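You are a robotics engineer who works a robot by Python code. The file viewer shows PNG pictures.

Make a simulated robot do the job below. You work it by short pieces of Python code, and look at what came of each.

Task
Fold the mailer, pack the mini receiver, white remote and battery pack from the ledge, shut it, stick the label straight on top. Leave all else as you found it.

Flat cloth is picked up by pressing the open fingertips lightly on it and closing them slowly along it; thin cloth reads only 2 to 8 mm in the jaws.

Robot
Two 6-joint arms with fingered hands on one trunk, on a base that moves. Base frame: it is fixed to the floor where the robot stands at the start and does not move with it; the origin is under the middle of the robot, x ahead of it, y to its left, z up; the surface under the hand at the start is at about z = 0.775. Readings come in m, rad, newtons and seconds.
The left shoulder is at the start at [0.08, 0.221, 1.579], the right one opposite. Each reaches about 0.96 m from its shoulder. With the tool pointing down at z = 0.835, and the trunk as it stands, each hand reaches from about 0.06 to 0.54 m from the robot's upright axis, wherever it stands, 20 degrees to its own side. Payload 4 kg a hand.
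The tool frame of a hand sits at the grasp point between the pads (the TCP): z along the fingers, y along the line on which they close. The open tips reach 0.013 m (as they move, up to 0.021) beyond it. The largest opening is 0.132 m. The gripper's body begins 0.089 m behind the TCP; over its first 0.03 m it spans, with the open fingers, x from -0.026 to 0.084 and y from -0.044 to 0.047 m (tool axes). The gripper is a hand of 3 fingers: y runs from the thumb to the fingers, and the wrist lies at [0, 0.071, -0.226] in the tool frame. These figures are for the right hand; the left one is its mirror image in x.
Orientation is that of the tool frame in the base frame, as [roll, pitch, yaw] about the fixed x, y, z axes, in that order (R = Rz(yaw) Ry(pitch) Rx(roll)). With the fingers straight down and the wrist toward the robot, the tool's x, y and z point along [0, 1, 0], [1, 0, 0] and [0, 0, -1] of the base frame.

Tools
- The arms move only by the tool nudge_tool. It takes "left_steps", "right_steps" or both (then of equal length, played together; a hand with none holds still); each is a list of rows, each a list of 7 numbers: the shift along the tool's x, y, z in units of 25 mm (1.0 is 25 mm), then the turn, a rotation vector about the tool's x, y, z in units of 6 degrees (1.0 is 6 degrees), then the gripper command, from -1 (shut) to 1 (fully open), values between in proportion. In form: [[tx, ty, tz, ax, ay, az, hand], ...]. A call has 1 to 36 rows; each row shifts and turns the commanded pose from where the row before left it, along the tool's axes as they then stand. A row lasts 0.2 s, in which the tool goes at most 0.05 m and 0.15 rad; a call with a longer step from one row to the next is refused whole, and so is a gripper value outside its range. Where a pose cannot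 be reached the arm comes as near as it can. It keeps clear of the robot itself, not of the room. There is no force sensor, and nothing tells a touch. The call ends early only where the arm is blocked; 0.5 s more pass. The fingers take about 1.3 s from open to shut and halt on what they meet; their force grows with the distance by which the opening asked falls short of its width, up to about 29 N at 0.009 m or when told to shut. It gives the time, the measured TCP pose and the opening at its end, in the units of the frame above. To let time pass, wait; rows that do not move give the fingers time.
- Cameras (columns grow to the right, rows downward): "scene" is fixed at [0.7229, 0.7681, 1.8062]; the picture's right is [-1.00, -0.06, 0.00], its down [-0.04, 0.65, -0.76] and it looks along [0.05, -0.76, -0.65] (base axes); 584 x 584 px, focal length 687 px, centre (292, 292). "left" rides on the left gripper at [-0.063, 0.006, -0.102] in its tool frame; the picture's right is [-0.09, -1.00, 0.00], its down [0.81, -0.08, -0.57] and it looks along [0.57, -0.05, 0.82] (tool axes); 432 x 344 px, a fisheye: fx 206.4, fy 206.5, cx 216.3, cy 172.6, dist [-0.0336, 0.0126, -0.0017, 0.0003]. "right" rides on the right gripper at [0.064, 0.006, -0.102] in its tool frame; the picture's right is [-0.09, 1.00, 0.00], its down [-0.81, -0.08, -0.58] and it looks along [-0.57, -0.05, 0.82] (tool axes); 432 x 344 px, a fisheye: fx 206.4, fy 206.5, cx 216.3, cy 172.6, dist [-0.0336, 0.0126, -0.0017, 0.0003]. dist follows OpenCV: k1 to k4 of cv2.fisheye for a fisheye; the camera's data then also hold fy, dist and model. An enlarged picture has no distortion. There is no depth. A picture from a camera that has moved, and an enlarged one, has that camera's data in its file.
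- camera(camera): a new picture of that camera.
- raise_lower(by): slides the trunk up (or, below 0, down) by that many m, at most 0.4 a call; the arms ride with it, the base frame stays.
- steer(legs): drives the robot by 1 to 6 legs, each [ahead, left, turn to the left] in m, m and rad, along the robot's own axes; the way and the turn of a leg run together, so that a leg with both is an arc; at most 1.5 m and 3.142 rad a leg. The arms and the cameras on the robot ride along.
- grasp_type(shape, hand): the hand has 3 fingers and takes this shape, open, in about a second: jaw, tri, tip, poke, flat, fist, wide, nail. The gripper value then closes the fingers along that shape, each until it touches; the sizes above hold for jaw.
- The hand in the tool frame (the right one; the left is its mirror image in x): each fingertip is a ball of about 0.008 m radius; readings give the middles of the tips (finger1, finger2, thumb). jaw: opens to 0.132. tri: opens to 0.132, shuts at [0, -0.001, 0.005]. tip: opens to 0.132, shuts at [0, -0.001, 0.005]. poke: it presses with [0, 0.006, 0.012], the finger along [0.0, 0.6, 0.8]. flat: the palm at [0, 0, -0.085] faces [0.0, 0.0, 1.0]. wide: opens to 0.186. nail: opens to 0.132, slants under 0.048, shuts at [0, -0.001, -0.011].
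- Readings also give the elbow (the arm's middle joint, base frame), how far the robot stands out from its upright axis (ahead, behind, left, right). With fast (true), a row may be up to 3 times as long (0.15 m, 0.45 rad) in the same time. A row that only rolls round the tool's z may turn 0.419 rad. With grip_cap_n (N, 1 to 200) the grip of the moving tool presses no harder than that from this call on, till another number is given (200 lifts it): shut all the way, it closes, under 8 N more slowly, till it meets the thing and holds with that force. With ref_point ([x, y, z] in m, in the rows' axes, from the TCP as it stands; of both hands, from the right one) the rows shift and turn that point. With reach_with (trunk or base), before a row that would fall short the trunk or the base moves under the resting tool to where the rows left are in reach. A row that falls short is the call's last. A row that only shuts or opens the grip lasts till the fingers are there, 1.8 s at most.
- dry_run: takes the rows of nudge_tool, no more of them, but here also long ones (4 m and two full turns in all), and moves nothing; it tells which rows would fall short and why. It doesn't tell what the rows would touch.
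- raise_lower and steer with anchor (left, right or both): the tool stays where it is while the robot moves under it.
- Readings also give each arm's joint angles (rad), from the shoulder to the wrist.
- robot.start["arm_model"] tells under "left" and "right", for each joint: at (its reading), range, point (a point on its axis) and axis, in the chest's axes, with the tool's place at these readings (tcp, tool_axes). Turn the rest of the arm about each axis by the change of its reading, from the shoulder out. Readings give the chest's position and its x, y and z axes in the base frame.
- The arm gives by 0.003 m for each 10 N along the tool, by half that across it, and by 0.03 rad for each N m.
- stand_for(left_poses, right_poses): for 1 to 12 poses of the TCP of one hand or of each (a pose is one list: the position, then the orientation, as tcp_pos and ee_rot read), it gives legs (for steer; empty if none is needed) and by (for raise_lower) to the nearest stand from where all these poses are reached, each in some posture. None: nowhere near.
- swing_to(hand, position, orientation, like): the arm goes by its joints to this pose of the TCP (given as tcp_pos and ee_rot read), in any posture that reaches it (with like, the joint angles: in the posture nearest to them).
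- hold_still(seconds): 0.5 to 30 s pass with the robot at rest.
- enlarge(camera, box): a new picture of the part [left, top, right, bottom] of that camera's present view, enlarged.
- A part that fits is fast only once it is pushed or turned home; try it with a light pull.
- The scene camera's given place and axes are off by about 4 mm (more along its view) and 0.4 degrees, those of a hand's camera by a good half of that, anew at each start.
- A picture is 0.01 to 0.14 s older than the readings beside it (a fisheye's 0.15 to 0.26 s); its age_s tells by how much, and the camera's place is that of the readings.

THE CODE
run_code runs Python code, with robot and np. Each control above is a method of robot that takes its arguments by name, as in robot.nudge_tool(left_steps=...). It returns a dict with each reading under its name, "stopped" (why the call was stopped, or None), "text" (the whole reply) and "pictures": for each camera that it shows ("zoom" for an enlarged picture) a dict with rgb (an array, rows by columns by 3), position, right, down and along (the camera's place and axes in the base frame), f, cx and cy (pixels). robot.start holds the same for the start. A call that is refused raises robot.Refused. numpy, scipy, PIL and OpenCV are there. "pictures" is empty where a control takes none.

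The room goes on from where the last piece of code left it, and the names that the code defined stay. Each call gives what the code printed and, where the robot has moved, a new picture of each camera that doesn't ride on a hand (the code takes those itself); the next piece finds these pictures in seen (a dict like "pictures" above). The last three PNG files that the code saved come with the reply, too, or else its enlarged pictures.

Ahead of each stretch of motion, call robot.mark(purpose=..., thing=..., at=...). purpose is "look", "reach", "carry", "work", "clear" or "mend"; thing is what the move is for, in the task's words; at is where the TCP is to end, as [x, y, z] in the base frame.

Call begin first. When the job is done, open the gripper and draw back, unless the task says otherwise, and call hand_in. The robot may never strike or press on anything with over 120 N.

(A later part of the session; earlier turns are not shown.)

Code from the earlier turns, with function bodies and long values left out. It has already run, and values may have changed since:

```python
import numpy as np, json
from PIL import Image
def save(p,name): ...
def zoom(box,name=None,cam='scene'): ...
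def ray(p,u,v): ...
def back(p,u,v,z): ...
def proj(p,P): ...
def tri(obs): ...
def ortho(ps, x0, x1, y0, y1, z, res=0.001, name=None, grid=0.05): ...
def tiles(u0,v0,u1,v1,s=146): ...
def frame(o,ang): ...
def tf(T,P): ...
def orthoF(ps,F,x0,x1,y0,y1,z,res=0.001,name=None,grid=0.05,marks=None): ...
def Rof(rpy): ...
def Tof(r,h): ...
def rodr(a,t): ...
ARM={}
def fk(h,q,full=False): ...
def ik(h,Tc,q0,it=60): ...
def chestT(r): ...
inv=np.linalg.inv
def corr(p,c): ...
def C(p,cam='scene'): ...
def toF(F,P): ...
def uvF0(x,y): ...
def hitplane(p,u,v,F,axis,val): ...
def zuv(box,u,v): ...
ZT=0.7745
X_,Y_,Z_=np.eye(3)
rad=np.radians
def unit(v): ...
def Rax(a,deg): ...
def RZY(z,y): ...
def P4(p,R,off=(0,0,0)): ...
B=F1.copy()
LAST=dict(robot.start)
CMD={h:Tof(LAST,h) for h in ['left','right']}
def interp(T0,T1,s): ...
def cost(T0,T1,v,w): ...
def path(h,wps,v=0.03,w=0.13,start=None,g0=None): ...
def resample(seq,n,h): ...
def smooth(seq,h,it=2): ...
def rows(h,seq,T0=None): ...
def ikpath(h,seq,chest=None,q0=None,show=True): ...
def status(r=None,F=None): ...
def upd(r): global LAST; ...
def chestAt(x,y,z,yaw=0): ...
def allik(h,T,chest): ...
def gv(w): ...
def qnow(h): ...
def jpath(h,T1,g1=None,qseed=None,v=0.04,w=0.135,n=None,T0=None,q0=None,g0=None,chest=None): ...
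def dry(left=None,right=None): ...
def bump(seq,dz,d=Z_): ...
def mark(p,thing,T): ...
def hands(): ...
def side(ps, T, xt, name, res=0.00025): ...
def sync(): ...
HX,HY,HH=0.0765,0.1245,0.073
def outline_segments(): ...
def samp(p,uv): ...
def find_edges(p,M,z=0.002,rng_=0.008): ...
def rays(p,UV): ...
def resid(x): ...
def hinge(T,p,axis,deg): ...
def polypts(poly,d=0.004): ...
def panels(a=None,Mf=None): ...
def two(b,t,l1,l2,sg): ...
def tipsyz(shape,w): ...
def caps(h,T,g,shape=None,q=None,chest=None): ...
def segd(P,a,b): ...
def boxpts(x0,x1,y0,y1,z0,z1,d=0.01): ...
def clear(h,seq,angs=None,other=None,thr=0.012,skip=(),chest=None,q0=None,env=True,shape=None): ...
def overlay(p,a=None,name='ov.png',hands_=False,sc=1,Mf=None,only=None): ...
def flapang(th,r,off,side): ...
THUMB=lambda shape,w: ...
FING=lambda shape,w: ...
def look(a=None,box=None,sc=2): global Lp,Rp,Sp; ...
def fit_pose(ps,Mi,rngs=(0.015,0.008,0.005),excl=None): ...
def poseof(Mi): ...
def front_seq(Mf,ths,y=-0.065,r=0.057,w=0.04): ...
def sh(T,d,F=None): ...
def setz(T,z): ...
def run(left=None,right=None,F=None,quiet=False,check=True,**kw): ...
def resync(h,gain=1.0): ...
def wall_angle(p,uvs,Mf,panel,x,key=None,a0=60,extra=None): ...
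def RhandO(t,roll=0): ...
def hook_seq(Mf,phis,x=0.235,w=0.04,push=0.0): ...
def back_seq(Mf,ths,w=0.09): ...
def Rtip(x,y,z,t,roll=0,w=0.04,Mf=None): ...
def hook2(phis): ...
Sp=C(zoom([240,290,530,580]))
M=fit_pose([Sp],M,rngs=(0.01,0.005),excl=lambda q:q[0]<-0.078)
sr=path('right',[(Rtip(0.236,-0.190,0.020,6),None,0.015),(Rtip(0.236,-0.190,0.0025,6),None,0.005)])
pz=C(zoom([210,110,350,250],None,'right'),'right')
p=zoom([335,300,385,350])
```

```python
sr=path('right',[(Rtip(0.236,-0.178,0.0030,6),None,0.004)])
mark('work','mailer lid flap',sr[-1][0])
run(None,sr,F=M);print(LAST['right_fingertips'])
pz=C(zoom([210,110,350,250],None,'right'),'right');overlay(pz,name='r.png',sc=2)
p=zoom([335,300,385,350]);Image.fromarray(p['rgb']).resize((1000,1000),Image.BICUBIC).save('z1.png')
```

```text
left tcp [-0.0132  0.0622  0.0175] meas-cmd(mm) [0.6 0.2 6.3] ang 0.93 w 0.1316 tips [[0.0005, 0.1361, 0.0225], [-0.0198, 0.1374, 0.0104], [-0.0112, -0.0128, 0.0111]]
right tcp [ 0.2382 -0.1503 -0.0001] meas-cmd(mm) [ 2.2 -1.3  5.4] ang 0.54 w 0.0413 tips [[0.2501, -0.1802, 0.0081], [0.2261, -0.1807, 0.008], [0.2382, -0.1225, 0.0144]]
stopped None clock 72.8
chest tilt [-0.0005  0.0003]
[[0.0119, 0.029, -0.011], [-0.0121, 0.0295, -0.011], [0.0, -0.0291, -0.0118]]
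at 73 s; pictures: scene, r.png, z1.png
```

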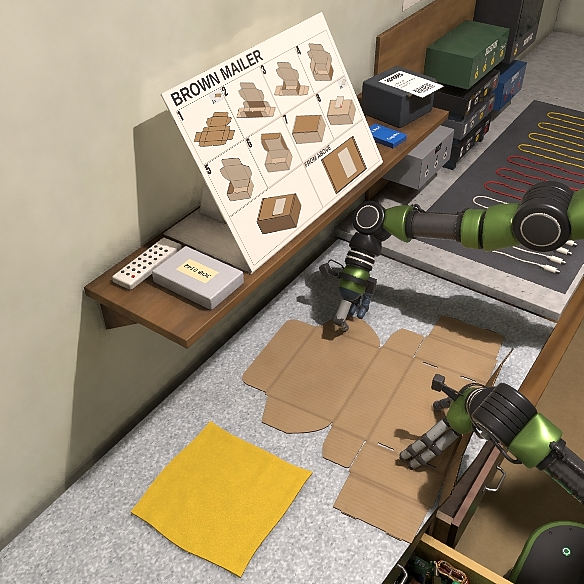

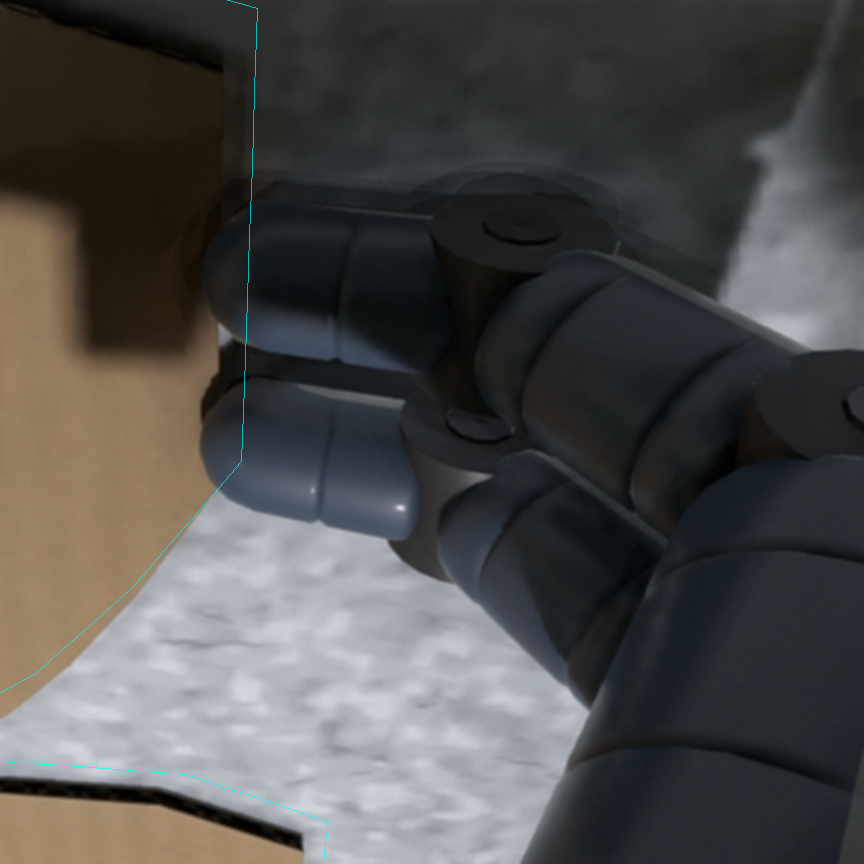

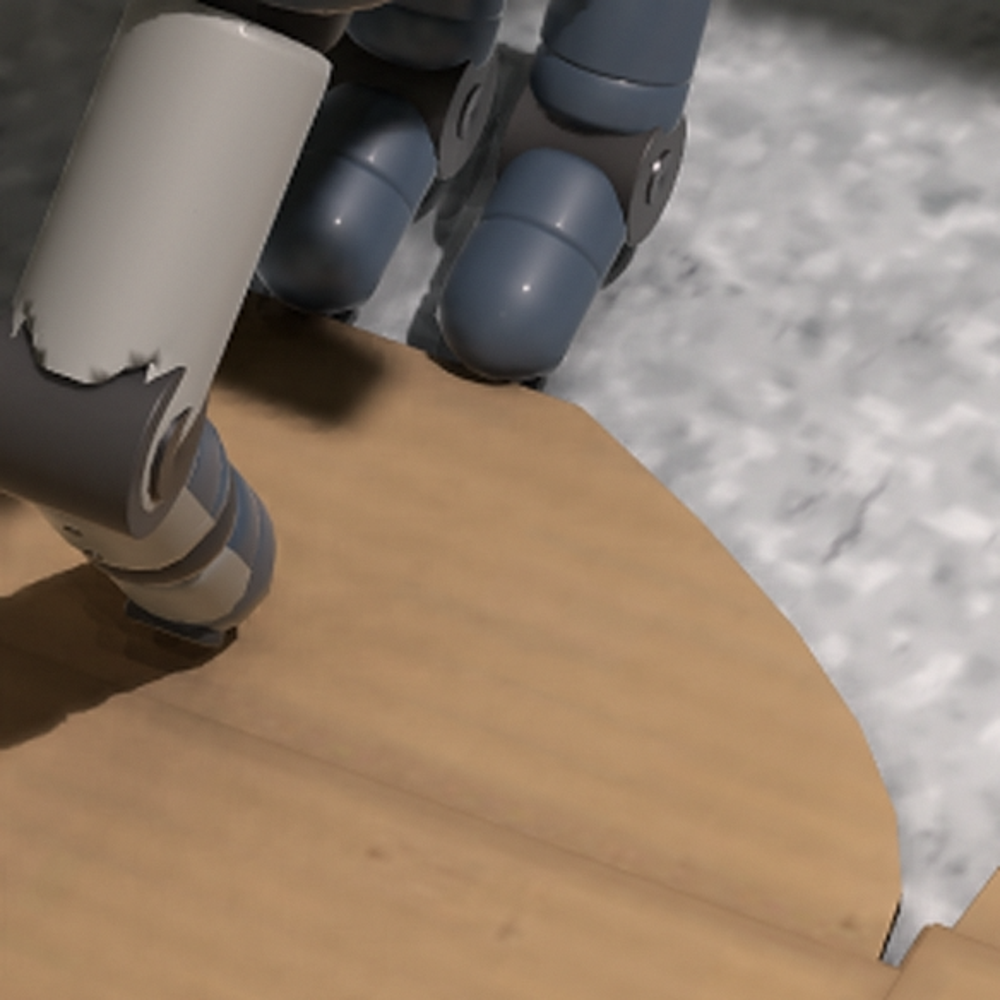

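```python
sr=path('right',[(Rtip(0.236,-0.171,0.0042,6),None,0.0035)])
run(None,sr,F=M);print(LAST['right_fingertips'])
pz=C(zoom([210,110,350,250],None,'right'),'right');overlay(pz,name='r.png',sc=2)
p=zoom([335,300,385,350]);Image.fromarray(p['rgb']).resize((1000,1000),Image.BICUBIC).save('z1.png')
```

```text
Traceback (most recent call last):
  File "code49", line 2, in <module>
    run(None,sr,F=M);print(LAST['right_fingertips'])
    ~~~^^^^^^^^^^^^^
  File "code36", line 9, in run
    if E.max()>0.003: raise RuntimeError('%s not reachable at row %d: %.4f q=%s'%(h,E.argmax(),E.max(),Q[E.argmax()]))
                      ^^^^^^^^^^^^^^^^^^^^^^^^^^^^^^^^^^^^^^^^^^^^^^^^^^^^^^^^^^^^^^^^^^^^^^^^^^^^^^^^^^^^^^^^^^^^^^^^
RuntimeError: right not reachable at row 0: 0.0032 q=[-0.146   1.0436  0.      0.2622  0.8237 -1.3546  1.4018]
at 73 s; pictures: none, as the robot has not moved
```

```python
print(LAST['right_joint angles'],LAST['chest position'])
t=robot.dry_run(right_steps=rows('right',sr))['text'];print(t)
if t.startswith('every row'):
    run(None,sr,F=M,check=False);print(LAST['right_fingertips'],LAST['right_joint angles'],LAST['chest position'])
    pz=C(zoom([210,110,350,250],None,'right'),'right');overlay(pz,name='r.png',sc=2)
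    p=zoom([335,300,385,350]);Image.fromarray(p['rgb']).resize((1000,1000),Image.BICUBIC).save('z1.png')
```

```text
[-0.143, 1.018, 0.0, 0.337, 0.81, -1.391, 1.435] [0.0711, 0.0643, 1.2685]
every row is in reach
right fingertips at the last pose, as now bent (base frame): [[0.675, -0.368, 0.78], [0.653, -0.358, 0.78], [0.688, -0.311, 0.787]]
left tcp [-0.0146  0.0618  0.0171] meas-cmd(mm) [-0.7 -0.3  5.9] ang 0.79 w 0.1315 tips [[-0.0009, 0.1357, 0.022], [-0.0203, 0.136, 0.0084], [-0.0134, -0.0121, 0.0105]]
right tcp [ 0.2389 -0.145   0.0004] meas-cmd(mm) [ 2.9 -3.1  4.7] ang 0.58 w 0.0412 tips [[0.2507, -0.1759, 0.0079], [0.2264, -0.1763, 0.0076], [0.2388, -0.1172, 0.015]]
stopped None clock 74.0
chest tilt [-0.0009  0.0009]
[[0.0119, 0.03, -0.0104], [-0.0124, 0.0304, -0.0103], [0.0, -0.0291, -0.0118]] [-0.15, 0.993, 0.0, 0.389, 0.806, -1.405, 1.459] [0.071, 0.0614, 1.2705]
at 74 s; pictures: scene, r.png, z1.png
```

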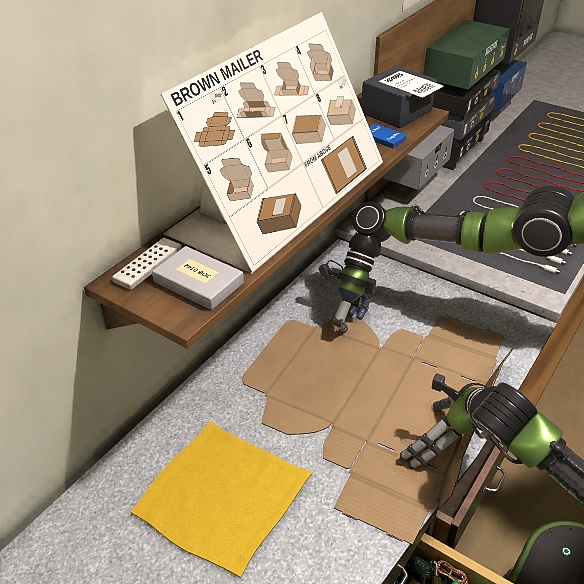

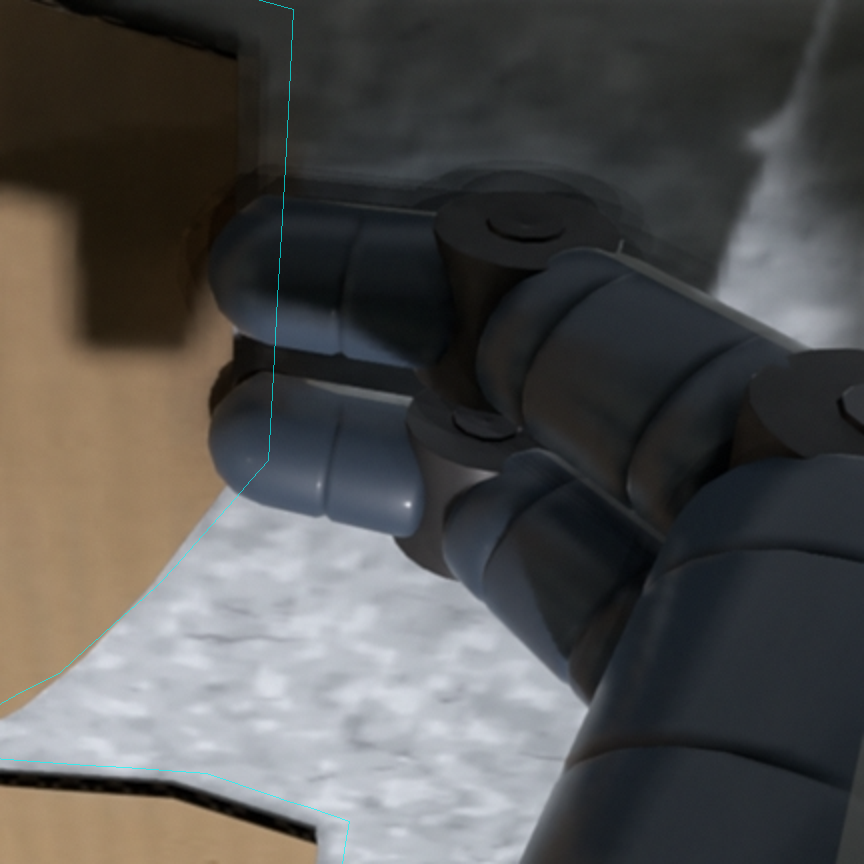

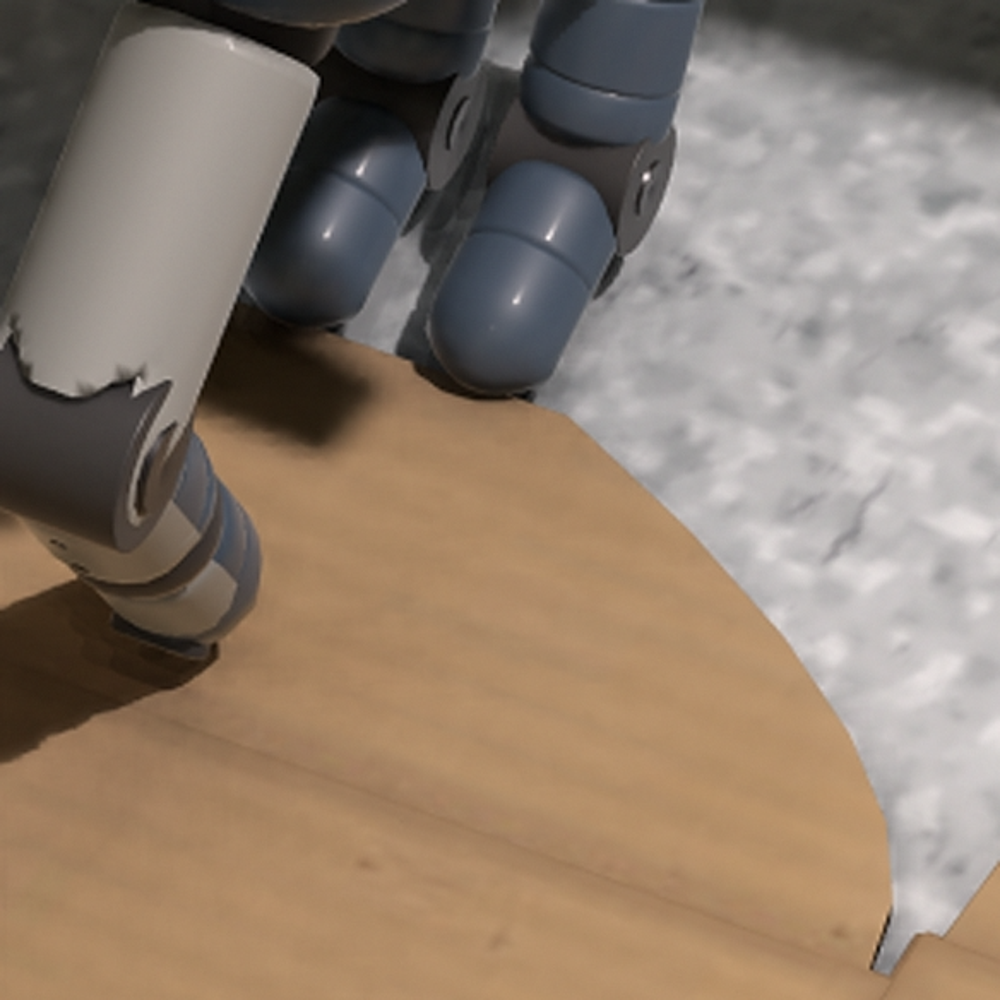

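```python
sr=path('right',[(Rtip(0.236,-0.171,0.017,6),None,0.003)])
run(None,sr,F=M,check=False);print(LAST['right_fingertips'])
pz=C(zoom([210,110,350,250],None,'right'),'right');overlay(pz,name='r.png',sc=2)
p=zoom([335,300,385,350]);Image.fromarray(p['rgb']).resize((1000,1000),Image.BICUBIC).save('z1.png')
```

```text
left tcp [-0.0139  0.0626  0.0177] meas-cmd(mm) [-0.1  0.5  6.5] ang 1.03 w 0.1304 tips [[-0.0005, 0.1364, 0.0229], [-0.0206, 0.1367, 0.0114], [-0.0126, -0.0122, 0.0112]]
right tcp [ 0.2345 -0.1426  0.0095] meas-cmd(mm) [-1.5 -0.6  1. ] ang 0.06 w 0.0383 tips [[0.2466, -0.1679, 0.0187], [0.2226, -0.1705, 0.0185], [0.2345, -0.1148, 0.0243]]
stopped None clock 75.7
chest tilt [-0.0015  0.0002]
[[0.0121, 0.0243, -0.0118], [-0.0119, 0.0269, -0.0119], [0.0, -0.0291, -0.0118]]
at 76 s; pictures: scene, r.png, z1.png
```

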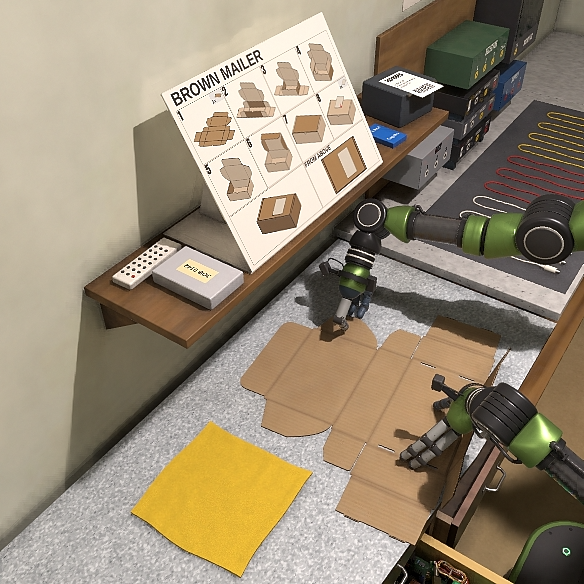

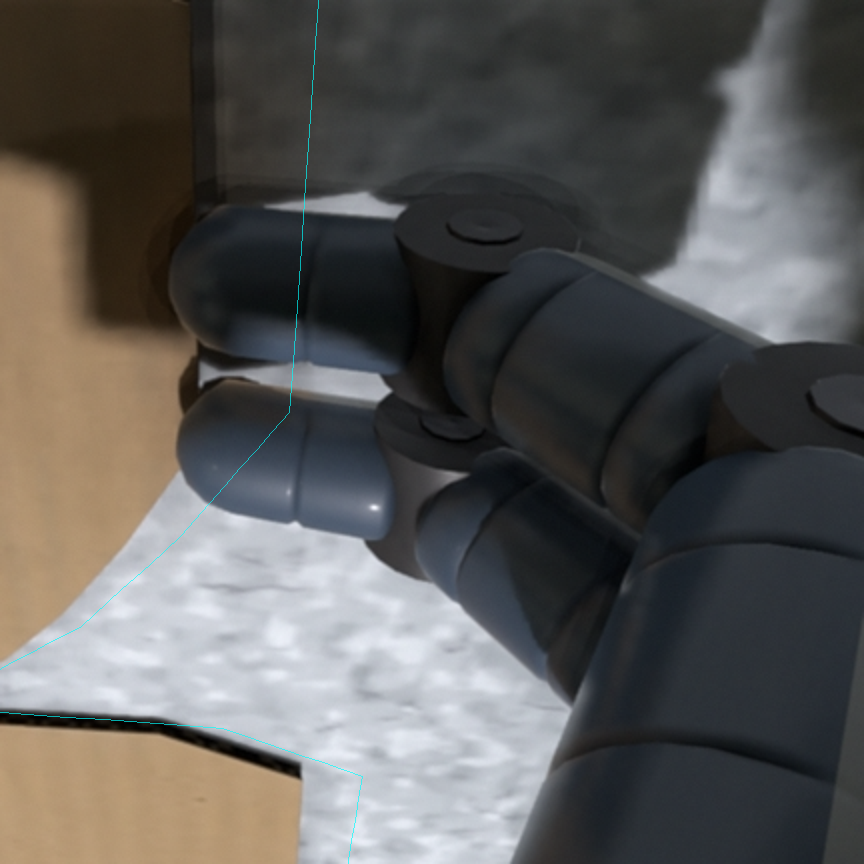

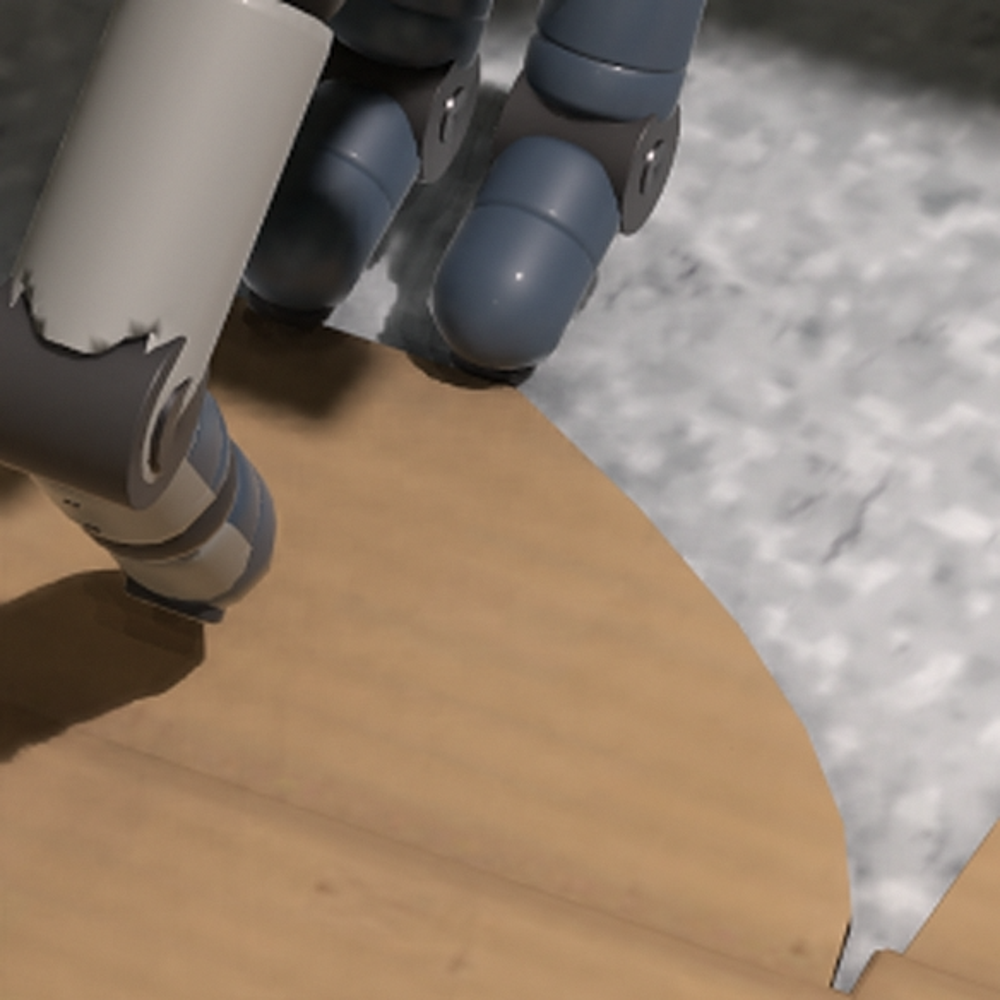

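```python
sr=path('right',[(Rtip(0.240,-0.180,0.015,6),None,0.005),(Rtip(0.240,-0.181,0.0055,6),None,0.005)])
run(None,sr,F=M,check=False);print(LAST['right_fingertips'])
Sp=C(zoom([240,290,530,580]));M=fit_pose([Sp],M,rngs=(0.012,0.005),excl=lambda q:q[0]<-0.078 or (q[1]<-0.11 and q[0]>0.15))
pz=C(zoom([190,80,350,240],None,'right'),'right');overlay(pz,name='r.png',sc=2)
p=C(zoom([310,295,390,375]));overlay(p,name='z1.png',sc=2)
```

```text
left tcp [-0.0141  0.0624  0.0177] meas-cmd(mm) [-0.2  0.3  6.5] ang 0.84 w 0.1316 tips [[-0.0004, 0.1362, 0.0227], [-0.0205, 0.1365, 0.0112], [-0.013, -0.0124, 0.0114]]
right tcp [ 0.2402 -0.151  -0.0018] meas-cmd(mm) [0.2 0.9 1.2] ang 0.17 w 0.0399 tips [[0.2523, -0.1789, 0.0058], [0.2283, -0.179, 0.0073], [0.2402, -0.1233, 0.0129]]
stopped None clock 77.3
chest tilt [-0.0009 -0.0002]
[[0.0121, 0.027, -0.0104], [-0.0119, 0.0269, -0.0119], [0.0, -0.0291, -0.0118]]
fit n 52 rms 0.69 (array([-0.0617, -0.0478,  0.001 ]), np.float64(7.35))
at 77 s; pictures: scene, r.png, z1.png
```

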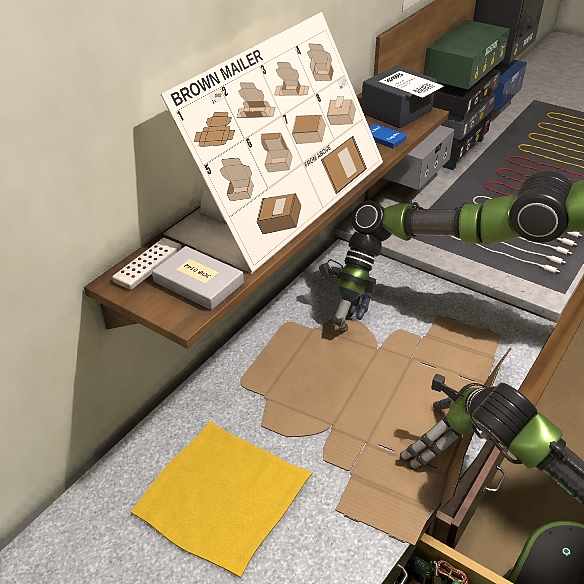

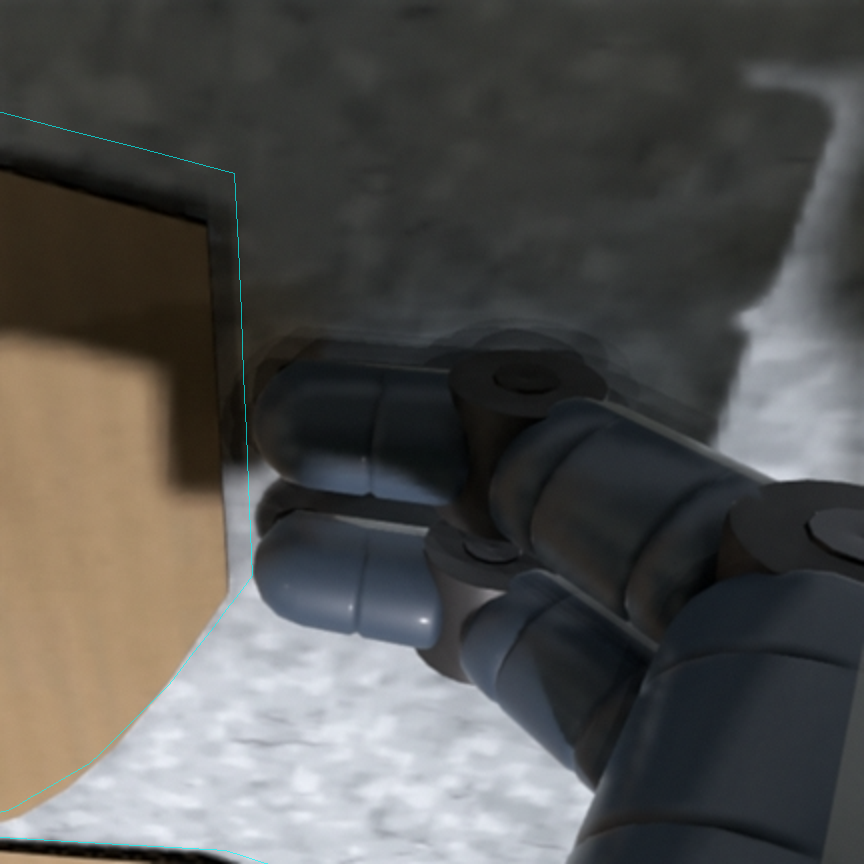

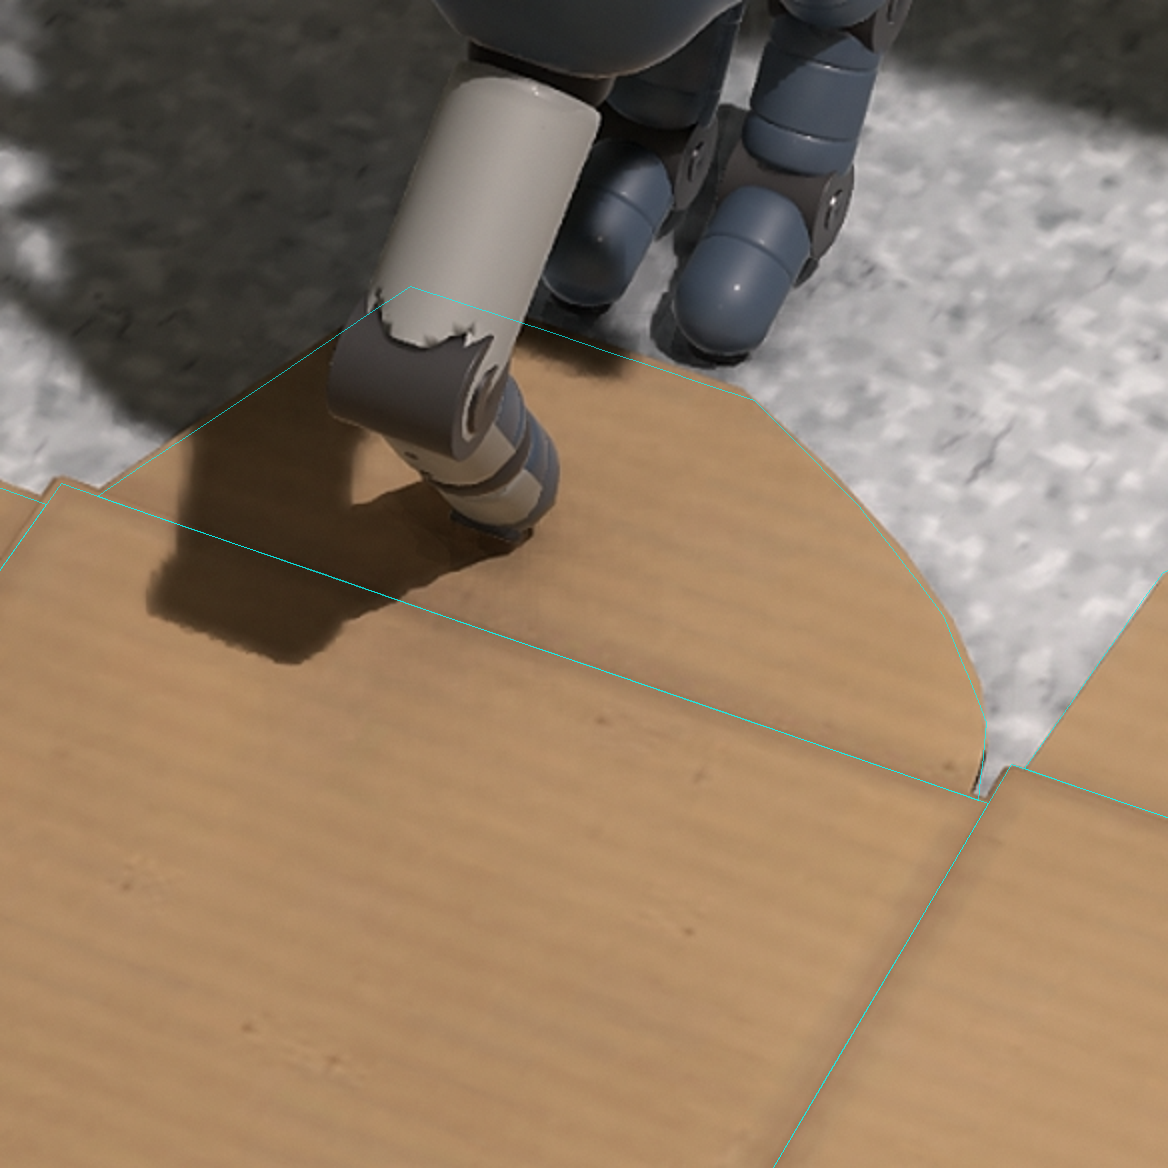

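```python
def wallgrip(Mf,y,r=0.055,lean=0,side='near',a=75,h='left',pitch=0):
    # pinch on the front wall from above; lean = tilt about the jaw axis towards +y
    PT=panels({'front':a},Mf)['front']
    yt=-Z_ if side=='near' else Z_      # panel +z is the inner side
    R=Rax(Y_,pitch)@Rax(Z_,-lean)@RZY(X_,yt)
    return PT@P4([-HX-r,y,-0.001],R,[0,0,0.004])
M3=B@frame([-0.092,-0.05],0);M3[2,3]+=0.001
ch=chestT(LAST);print(LAST['left_joint angles'])
for side in ('near','far'):
  for y in (0.03,0.085):
    for lean in (0,20,35):
        print(side,y,lean,[[q.round(2).tolist() for q in allik('left',wallgrip(Mf,y,lean=lean,side=side),ch)] for Mf in (M,M3)], toF(M,tf(wallgrip(M,y,lean=lean,side=side),[0,0.071,-0.226])).round(2))
```

```text
[-0.096, -0.351, 0.0, 2.26, 0.571, -1.267, 1.541]
near 0.03 0 [[[-0.63, -0.37, 0.0, 2.43, -0.62, -1.31, -2.46], [-0.63, -0.37, 0.0, 2.43, 2.52, 1.31, 0.68]], [[-0.6, -0.5, 0.0, 2.5, -0.52, -1.2, -2.55], [-0.6, -0.5, 0.0, 2.5, 2.62, 1.2, 0.59]]] [-0.22  0.03  0.26]
near 0.03 20 [[[-0.29, -0.52, 0.0, 2.47, -0.11, -0.95, -2.62]], [[-0.16, -0.6, 0.0, 2.51, 0.16, -0.91, -2.92]]] [-0.22  0.11  0.24]
near 0.03 35 [[[0.02, -0.56, 0.0, 2.42, 0.49, -0.84, -3.0], [0.02, -0.56, 0.0, 2.42, -2.65, 0.84, 0.14]], [[0.18, -0.59, 0.0, 2.43, -2.39, 0.99, -0.16], [0.18, -0.59, 0.0, 2.43, 0.75, -0.99, 2.98]]] [-0.21  0.16  0.22]
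near 0.085 0 [[[-0.41, -0.48, 0.0, 2.49, -0.48, -1.17, -2.61], [-0.41, -0.48, 0.0, 2.49, 2.67, 1.17, 0.53]], [[-0.31, -0.58, 0.0, 2.55, -0.29, -1.05, -2.81], [-0.31, -0.58, 0.0, 2.55, 2.85, 1.05, 0.33]]] [-0.22  0.08  0.26]
near 0.085 20 [[[0.03, -0.57, 0.0, 2.5, 0.22, -0.94, -2.98]], [[0.2, -0.6, 0.0, 2.51, -2.64, 1.03, -0.17], [0.2, -0.6, 0.0, 2.51, 0.5, -1.03, 2.98]]] [-0.22  0.16  0.24]
near 0.085 35 [[[0.34, -0.55, 0.0, 2.41, -2.38, 1.02, -0.17], [0.34, -0.55, 0.0, 2.41, 0.77, -1.02, 2.97]], [[0.49, -0.53, 0.0, 2.4, -2.22, 1.23, -0.35], [0.49, -0.53, 0.0, 2.4, 0.93, -1.22, 2.79]]] [-0.21  0.22  0.22]
far 0.03 0 [[], []] [-0.08  0.03  0.29]
far 0.03 20 [[], []] [-0.08  0.11  0.28]
far 0.03 35 [[], []] [-0.07  0.16  0.25]
far 0.085 0 [[], []] [-0.08  0.09  0.29]
far 0.085 20 [[], []] [-0.08  0.16  0.28]
far 0.085 35 [[], []] [-0.07  0.22  0.25]
at 77 s; pictures: none, as the robot has not moved
```

```python
M3=B@frame([-0.092,-0.05],0);M3[2,3]+=0.0
Mnow=M.copy();Mnow[2,3]=ZT
def tiltM(Mf,pitch,roll):
    return hinge(hinge(Mf,[0.365,0.09,0],Y_,pitch),[0.365,0.09,0],X_,-roll)
G0=wallgrip(Mnow,0.085,0.052,lean=45)
Gl=wallgrip(tiltM(M3,8,4),0.085,0.052,lean=45);G3=wallgrip(M3,0.085,0.052,lean=45)
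M=Mnow
seed=[0.4,-0.5,0,2.4,0.9,-1.2,2.8]
for G in (G0,Gl,G3): print(ik('left',inv(chestT(LAST))@G,seed,200))
Gpre=G0@np.array([[1,0,0,0],[0,1,0,0],[0,0,1,-0.045],[0,0,0,1.0]])
s1=path('left',[(sh(CMD['left'],[0,0.0,0.03]),None,0.015)])
s2=jpath('left',Gpre,gv(0.05),seed,T0=s1[-1][0])
s3=path('left',[(G0,None,0.012)],start=Gpre,g0=gv(0.05))
sl=s1+bump(s2,0.045)+s3
print(toF(M,np.array([t[0][:3,3] for t in sl])))
clear('left',sl,thr=0.012);
```

```text
(array([ 0.4909, -0.5188,  0.    ,  2.3089,  1.0309, -1.1241,  2.8507]), np.float64(3.1927113268652285e-07))
(array([ 0.5764, -0.3296,  0.    ,  2.3852,  1.0361, -1.5108,  3.002 ]), np.float64(0.025595501275647733))
(array([ 0.6039, -0.4796,  0.    ,  2.2864,  1.1203, -1.339 ,  2.7481]), np.float64(5.713078851592379e-07))
[[-0.0125  0.0603  0.0272]
 [-0.0125  0.0603  0.0422]
 [-0.0195  0.0715  0.0472]
 [-0.0269  0.0814  0.0526]
 [-0.0347  0.0897  0.058 ]
 [-0.0426  0.0968  0.0632]
 [-0.0505  0.1025  0.0679]
 [-0.0582  0.107   0.0719]
 [-0.0656  0.1105  0.0752]
 [-0.0724  0.113   0.0777]
 [-0.0787  0.1147  0.0794]
 [-0.0842  0.1158  0.0804]
 [-0.089   0.1166  0.0809]
 [-0.0929  0.1171  0.0812]
 [-0.096   0.1177  0.0815]
 [-0.0984  0.1184  0.0821]
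 [-0.0999  0.1196  0.0834]
 [-0.0978  0.1117  0.0758]
 [-0.0958  0.1037  0.0681]
 [-0.0937  0.0958  0.0604]
 [-0.0917  0.0878  0.0527]]
left 21 rows; max err 0.0000 margins [1.21 0.63 0.12 1.79 0.56 0.14] maxstep 0.10 q_end [ 0.49 -0.52  0.    2.31  1.03 -1.12  2.85]
  ftip-feL -8@7; f2-feL -6@7; ftip-table 11@0; ftip-outL 12@0
at 77 s; pictures: none, as the robot has not moved
```

```python
def along(T,d): return T@np.array([[1,0,0,0],[0,1,0,0],[0,0,1,d],[0,0,0,1.0]])
G0=wallgrip(Mnow,0.088,0.052,lean=46);G3=wallgrip(M3,0.088,0.052,lean=46)
Mt=tiltM(M3,8,4);Gl=wallgrip(Mt,0.088,0.052,lean=46);Gl[:3,:3]=B[:3,:3]@Rax(X_,-4)@Rax(Y_,-4)@B[:3,:3].T@G3[:3,:3]
for G in (G0,Gl,G3): print(ik('left',inv(chestT(LAST))@G,seed,200))
Gpre=sh(along(G0,-0.035),[-0.003,0,0.02])
s1=path('left',[(sh(CMD['left'],[0,0.0,0.045]),None,0.025)])
s2=jpath('left',Gpre,gv(0.05),seed,T0=s1[-1][0])
s3=path('left',[(G0,None,0.014)],start=Gpre,g0=gv(0.05))
sl=smooth(s1+bump(s2,0.04)+s3,'left',1)
clear('left',sl,thr=0.012)
Rsp=Rtip(0.170,-0.225,0.016,55,0,0.07,M3)
print(toF(Mnow,tf(Rsp,FING('nail',0.07))))
s1=path('right',[(Rtip(0.215,-0.205,0.03,12),None,0.02)])
sr=resample(smooth(s1+bump(path('right',[(Rsp,gv(0.07))],start=s1[-1][0]),0.02),'right',1),len(sl),'right')
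clear('right',sr,thr=0.02)
print(robot.dry_run(left_steps=rows('left',sl),right_steps=rows('right',sr))['text'])
```

```text
(array([ 0.5179, -0.5112,  0.    ,  2.2966,  1.0589, -1.1485,  2.8369]), np.float64(3.9816563476329253e-07))
(array([ 0.663 , -0.4142,  0.    ,  2.3661,  1.2219, -1.4161,  2.8687]), np.float64(3.1323484053281543e-06))
(array([ 0.6252, -0.4689,  0.    ,  2.2719,  1.1406, -1.3613,  2.744 ]), np.float64(1.0367854975945853e-06))
left 21 rows; max err 0.0000 margins [1.23 0.64 0.1  1.79 0.54 0.12] maxstep 0.10 q_end [ 0.52 -0.51  0.    2.3   1.06 -1.15  2.84]
  ftip-feL -7@7; f2-feL 2@7
[ 0.1095 -0.2432  0.016 ]
right 21 rows; max err 0.4684 margins [1.68 0.81 0.01 1.22 0.12 0.  ] maxstep 4.29 q_end [ 0.19  1.04  0.    0.14  1.64 -1.73 -3.  ]
  fore-ledge -34@2; ftip-table 3@0; f2-table 7@0; ttip-table 11@0; ftip-dustR 11@0; ttip-dustR 11@0; wrist-rtable 18@20; f1-table 19@20
left hand would fall short: row 14, 15, 16, 17, 18, 19, 20, 21 (row 14: the arm would meet the robot's body; short by 0.003 m and 0.105 rad; the last pose is in reach with the trunk moved by 0.25 m; with reach_with the robot looks for a place from which the rows are in reach)
left fingertips at the last pose, as now bent (base frame): [[0.417, 0.045, 0.796], [0.407, 0.031, 0.813], [0.543, -0.019, 0.844]]
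right fingertips at the last pose, as now bent (base frame): [[0.538, -0.377, 0.81], [0.517, -0.364, 0.81], [0.543, -0.344, 0.856]]
at 77 s; pictures: scene
```

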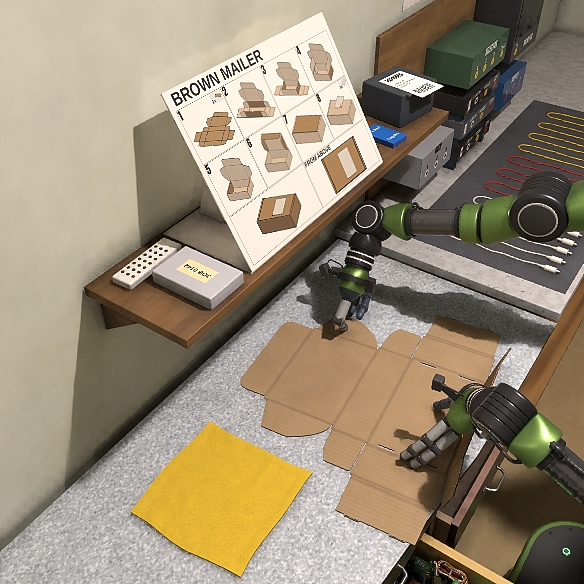

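```python
for h in ARM: ARM[h]['rng'][3,0]=0.225
res=[]
ch=chestT(LAST)
for side in ('near','far'):
  for y in (-0.09,-0.03,0.03,0.088):
    for lean in (-20,0,20,35,50):
      for pitch in (-30,-15,0,15,30):
        qs=[]
        for Mf in (Mnow,sh(M3,[0,0,0.05])):
            G=wallgrip(Mf,y,0.052,lean=lean,side=side,pitch=pitch)
            sd=[0,-0.4,0,2.3,0.6,-1.2,2.6] if side=='near' else [-0.2,-0.2,0,2.2,0.3,-1.8,0.]
            q,e=ik('left',inv(ch)@G,sd,100);qs.append((q,e))
        if max(e for q,e in qs)<1e-3:
            q=qs[1][0];print(side,y,lean,pitch,qs[0][0].round(2),q.round(2),'elbow',fk('left',q,True)[1][3].round(2))
print('limit elbow',fk('left',ikpath('left',sl[:14],show=False)[0][-1],True)[1][3])
```

```text
near -0.03 35 -30 [-0.52 -0.69  0.    2.23  1.36  0.2   2.2 ] [-0.32 -0.8   0.    2.41  1.35 -0.13  2.21] elbow [-0.16  0.3  -0.29]
near -0.03 50 -30 [-0.13 -0.66  0.    2.13  2.06 -0.42  1.66] [ 0.11 -0.72  0.    2.3   1.72 -0.74  2.05] elbow [-0.14  0.2  -0.31]
near -0.03 50 -15 [-0.09 -0.62  0.    2.23  1.23 -0.43  2.63] [ 0.09 -0.66  0.    2.39  1.24 -0.76  2.65] elbow [-0.12  0.2  -0.32]
near 0.03 35 -30 [-0.05 -0.76  0.    2.25  1.88 -0.28  1.67] [ 0.3  -0.81  0.    2.41  1.55 -0.75  2.03] elbow [-0.16  0.15 -0.29]
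near 0.03 35 -15 [-0.01 -0.69  0.    2.36  0.78 -0.45  2.87] [ 0.23 -0.71  0.    2.51  1.02 -0.83  2.66] elbow [-0.13  0.17 -0.31]
near 0.03 50 -30 [ 0.32 -0.66  0.    2.13  1.81 -0.84  1.92] [ 0.54 -0.66  0.    2.28  1.67 -1.16  2.15] elbow [-0.1   0.12 -0.32]
near 0.03 50 -15 [ 0.29 -0.63  0.    2.23  1.39 -0.8   2.45] [ 0.48 -0.61  0.    2.37  1.36 -1.14  2.56] elbow [-0.09  0.14 -0.33]
near 0.03 50 0 [ 0.27 -0.54  0.    2.28  1.02 -0.93  2.95] [ 0.41 -0.51  0.    2.41  1.08 -1.23  2.96] elbow [-0.06  0.16 -0.35]
near 0.088 20 -30 [-0.04 -0.83  0.    2.33  1.73 -0.1   1.65] [ 0.42 -0.87  0.    2.49  1.42 -0.69  1.96] elbow [-0.16  0.11 -0.27]
near 0.088 35 -30 [ 0.49 -0.75  0.    2.25  1.65 -0.81  1.88] [ 0.75 -0.71  0.    2.38  1.54 -1.2   2.09] elbow [-0.08  0.07 -0.31]
near 0.088 35 -15 [ 0.42 -0.68  0.    2.35  1.15 -0.82  2.48] [ 0.62 -0.63  0.    2.48  1.19 -1.18  2.52] elbow [-0.08  0.11 -0.33]
near 0.088 35 0 [ 0.36 -0.55  0.    2.4   0.78 -1.02  2.95] [ 0.5  -0.49  0.    2.51  0.89 -1.33  2.91] elbow [-0.05  0.15 -0.35]
near 0.088 50 -30 [ 0.69 -0.6   0.    2.11  1.71 -1.2   2.03] [ 0.82 -0.55  0.    2.23  1.66 -1.44  2.24] elbow [-0.04  0.1  -0.34]
near 0.088 50 -15 [ 0.63 -0.57  0.    2.2   1.42 -1.14  2.42] [ 0.75 -0.51  0.    2.31  1.42 -1.41  2.56] elbow [-0.03  0.12 -0.35]
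near 0.088 50 0 [ 0.56 -0.49  0.    2.25  1.14 -1.19  2.81] [ 0.66 -0.42  0.    2.36  1.18 -1.46  2.89] elbow [-0.02  0.15 -0.36]
far -0.09 20 -30 [-0.67 -0.24  0.    2.31  0.15 -1.84  0.62] [-0.69 -0.28  0.    2.51  0.19 -2.01  0.55] elbow [ 0.02  0.26 -0.37]
far -0.09 35 -30 [-0.46 -0.31  0.    2.31  0.38 -1.72  0.29] [-0.44 -0.35  0.    2.49  0.44 -1.91  0.22] elbow [-0.01  0.26 -0.36]
far -0.09 50 -30 [-0.25 -0.32  0.    2.23  0.63 -1.72 -0.07] [-0.2  -0.35  0.    2.4   0.69 -1.93 -0.11] elbow [-0.01  0.24 -0.36]
far -0.03 35 -30 [-0.24 -0.4   0.    2.37  0.44 -1.79  0.09] [-0.16 -0.41  0.    2.53  0.5  -2.   -0.02] elbow [-0.04  0.24 -0.36]
limit elbow [-0.0262  0.1629 -0.3581]
at 77 s; pictures: none, as the robot has not moved
```

```python
seed=[-0.46,-0.31,0,2.31,0.38,-1.72,0.29]
kw=dict(r=0.054,lean=30,side='far',pitch=-27)
G0=wallgrip(Mnow,-0.09,**kw);G3=wallgrip(M3,-0.09,**kw);Gl=sh(G3,[0,0,0.05])
for G in (G0,Gl,G3): print(ik('left',inv(chestT(LAST))@G,seed,200))
Gpre=sh(along(G0,-0.012),[-0.005,0,0.035])
s1=path('left',[(sh(CMD['left'],[0,-0.01,0.045]),None,0.025)])
s2=jpath('left',Gpre,gv(0.05),seed,T0=s1[-1][0])
s3=path('left',[(G0,None,0.012)],start=Gpre,g0=gv(0.05))
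sl=smooth(s1+bump(s2,0.03)+s3,'left',1)
clear('left',sl,thr=0.015);clear('left',[(G0,gv(0.003))],thr=0.015,q0=seed)
s1=path('right',[(Rtip(0.215,-0.205,0.03,12),None,0.02)])
sr=resample(smooth(s1+bump(path('right',[(Rsp,gv(0.07))],start=s1[-1][0]),0.02),'right',1),len(sl),'right')
clear('right',sr,thr=0.02)
print(robot.dry_run(left_steps=rows('left',sl+[(Gl,-1),(G3,-1)]),right_steps=rows('right',sr+sr[-1:]*2))['text'])
```

```text
(array([-0.5144, -0.2666,  0.    ,  2.314 ,  0.3442, -1.8168,  0.4236]), np.float64(1.3909732829494394e-05))
(array([-0.4998, -0.2987,  0.    ,  2.5003,  0.3995, -2.0042,  0.3629]), np.float64(3.3407577952679777e-07))
(array([-0.5002, -0.3692,  0.    ,  2.391 ,  0.3746, -1.8375,  0.291 ]), np.float64(1.45009526661146e-05))
left 19 rows; max err 0.0000 margins [1.35 0.83 0.11 2.29 0.07 1.4 ] maxstep 0.10 q_end [-0.51 -0.27  0.    2.31  0.34 -1.82  0.42]
  ttip-front 4@11
left 1 rows; max err 0.0000 margins [1.35 0.89 0.25 2.52 0.19 2.58] maxstep 0.00 q_end [-0.51 -0.27  0.    2.31  0.34 -1.82  0.42]
  ftip-front -2@0; f2-front 2@0; ttip-front 3@0; ftip-feR 13@0
right 19 rows; max err 0.0083 margins [1.66 1.09 0.   1.22 0.22 1.42] maxstep 0.18 q_end [ 0.21  0.5   0.    0.99  1.64 -1.79  1.51]
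  ftip-table 3@0; f2-table 7@0; ftip-dustR 11@0; ttip-table 11@0; ttip-dustR 11@0; wrist-rtable 18@18; f1-table 19@18
every row is in reach
left fingertips at the last pose, as now bent (base frame): [[0.411, -0.159, 0.879], [0.428, -0.144, 0.87], [0.325, -0.094, 0.776]]
right fingertips at the last pose, as now bent (base frame): [[0.538, -0.377, 0.81], [0.517, -0.365, 0.81], [0.544, -0.344, 0.856]]
at 77 s; pictures: scene
```

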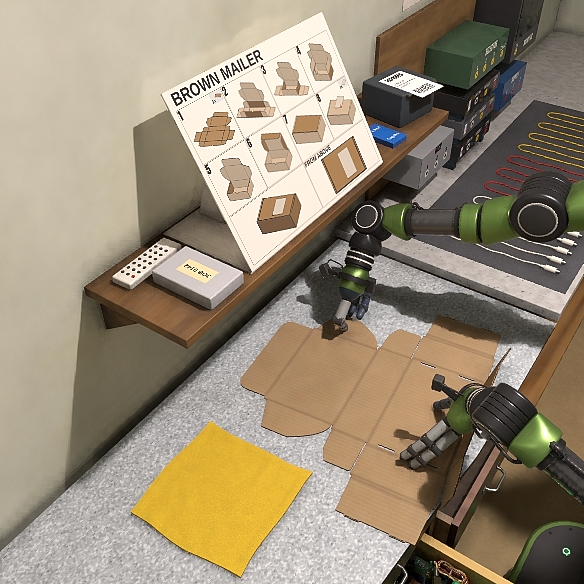

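```python
mark('reach','mailer front wall',G0)
run(sl,sr,check=False,F=Mnow)
run([(G0,-1.0)],None,grip_cap_n=7,F=Mnow)
look(box=[270,270,550,550])
```

```text
left tcp [-0.0942 -0.0891  0.0554] meas-cmd(mm) [-0.4 -1.1  0.9] ang 0.30 w 0.0504 tips [[-0.0704, -0.1021, 0.0784], [-0.0627, -0.0814, 0.0699], [-0.118, -0.0906, 0.0296]]
right tcp [ 0.112  -0.2175  0.0518] meas-cmd(mm) [-0.8 -0.1  1.5] ang 0.25 w 0.0703 tips [[0.1219, -0.2406, 0.014], [0.0971, -0.2384, 0.0137], [0.1159, -0.1899, 0.0864]]
stopped None clock 81.8
chest tilt [-0.0018  0.0004]
left tcp [-0.094  -0.0894  0.0537] meas-cmd(mm) [-0.3 -1.4 -0.8] ang 0.31 w 0.0001 tips [[-0.0919, -0.102, 0.0583], [-0.0837, -0.0813, 0.0495], [-0.0949, -0.091, 0.0496]]
right tcp [ 0.1122 -0.2175  0.0517] meas-cmd(mm) [-0.6 -0.2  1.4] ang 0.21 w 0.0703 tips [[0.1221, -0.2406, 0.0139], [0.098, -0.2376, 0.0143], [0.1162, -0.1899, 0.0862]]
stopped None clock 84.2
chest tilt [-0.002   0.0004]
at 85 s; pictures: scene, s.png, l.png, r.png
```

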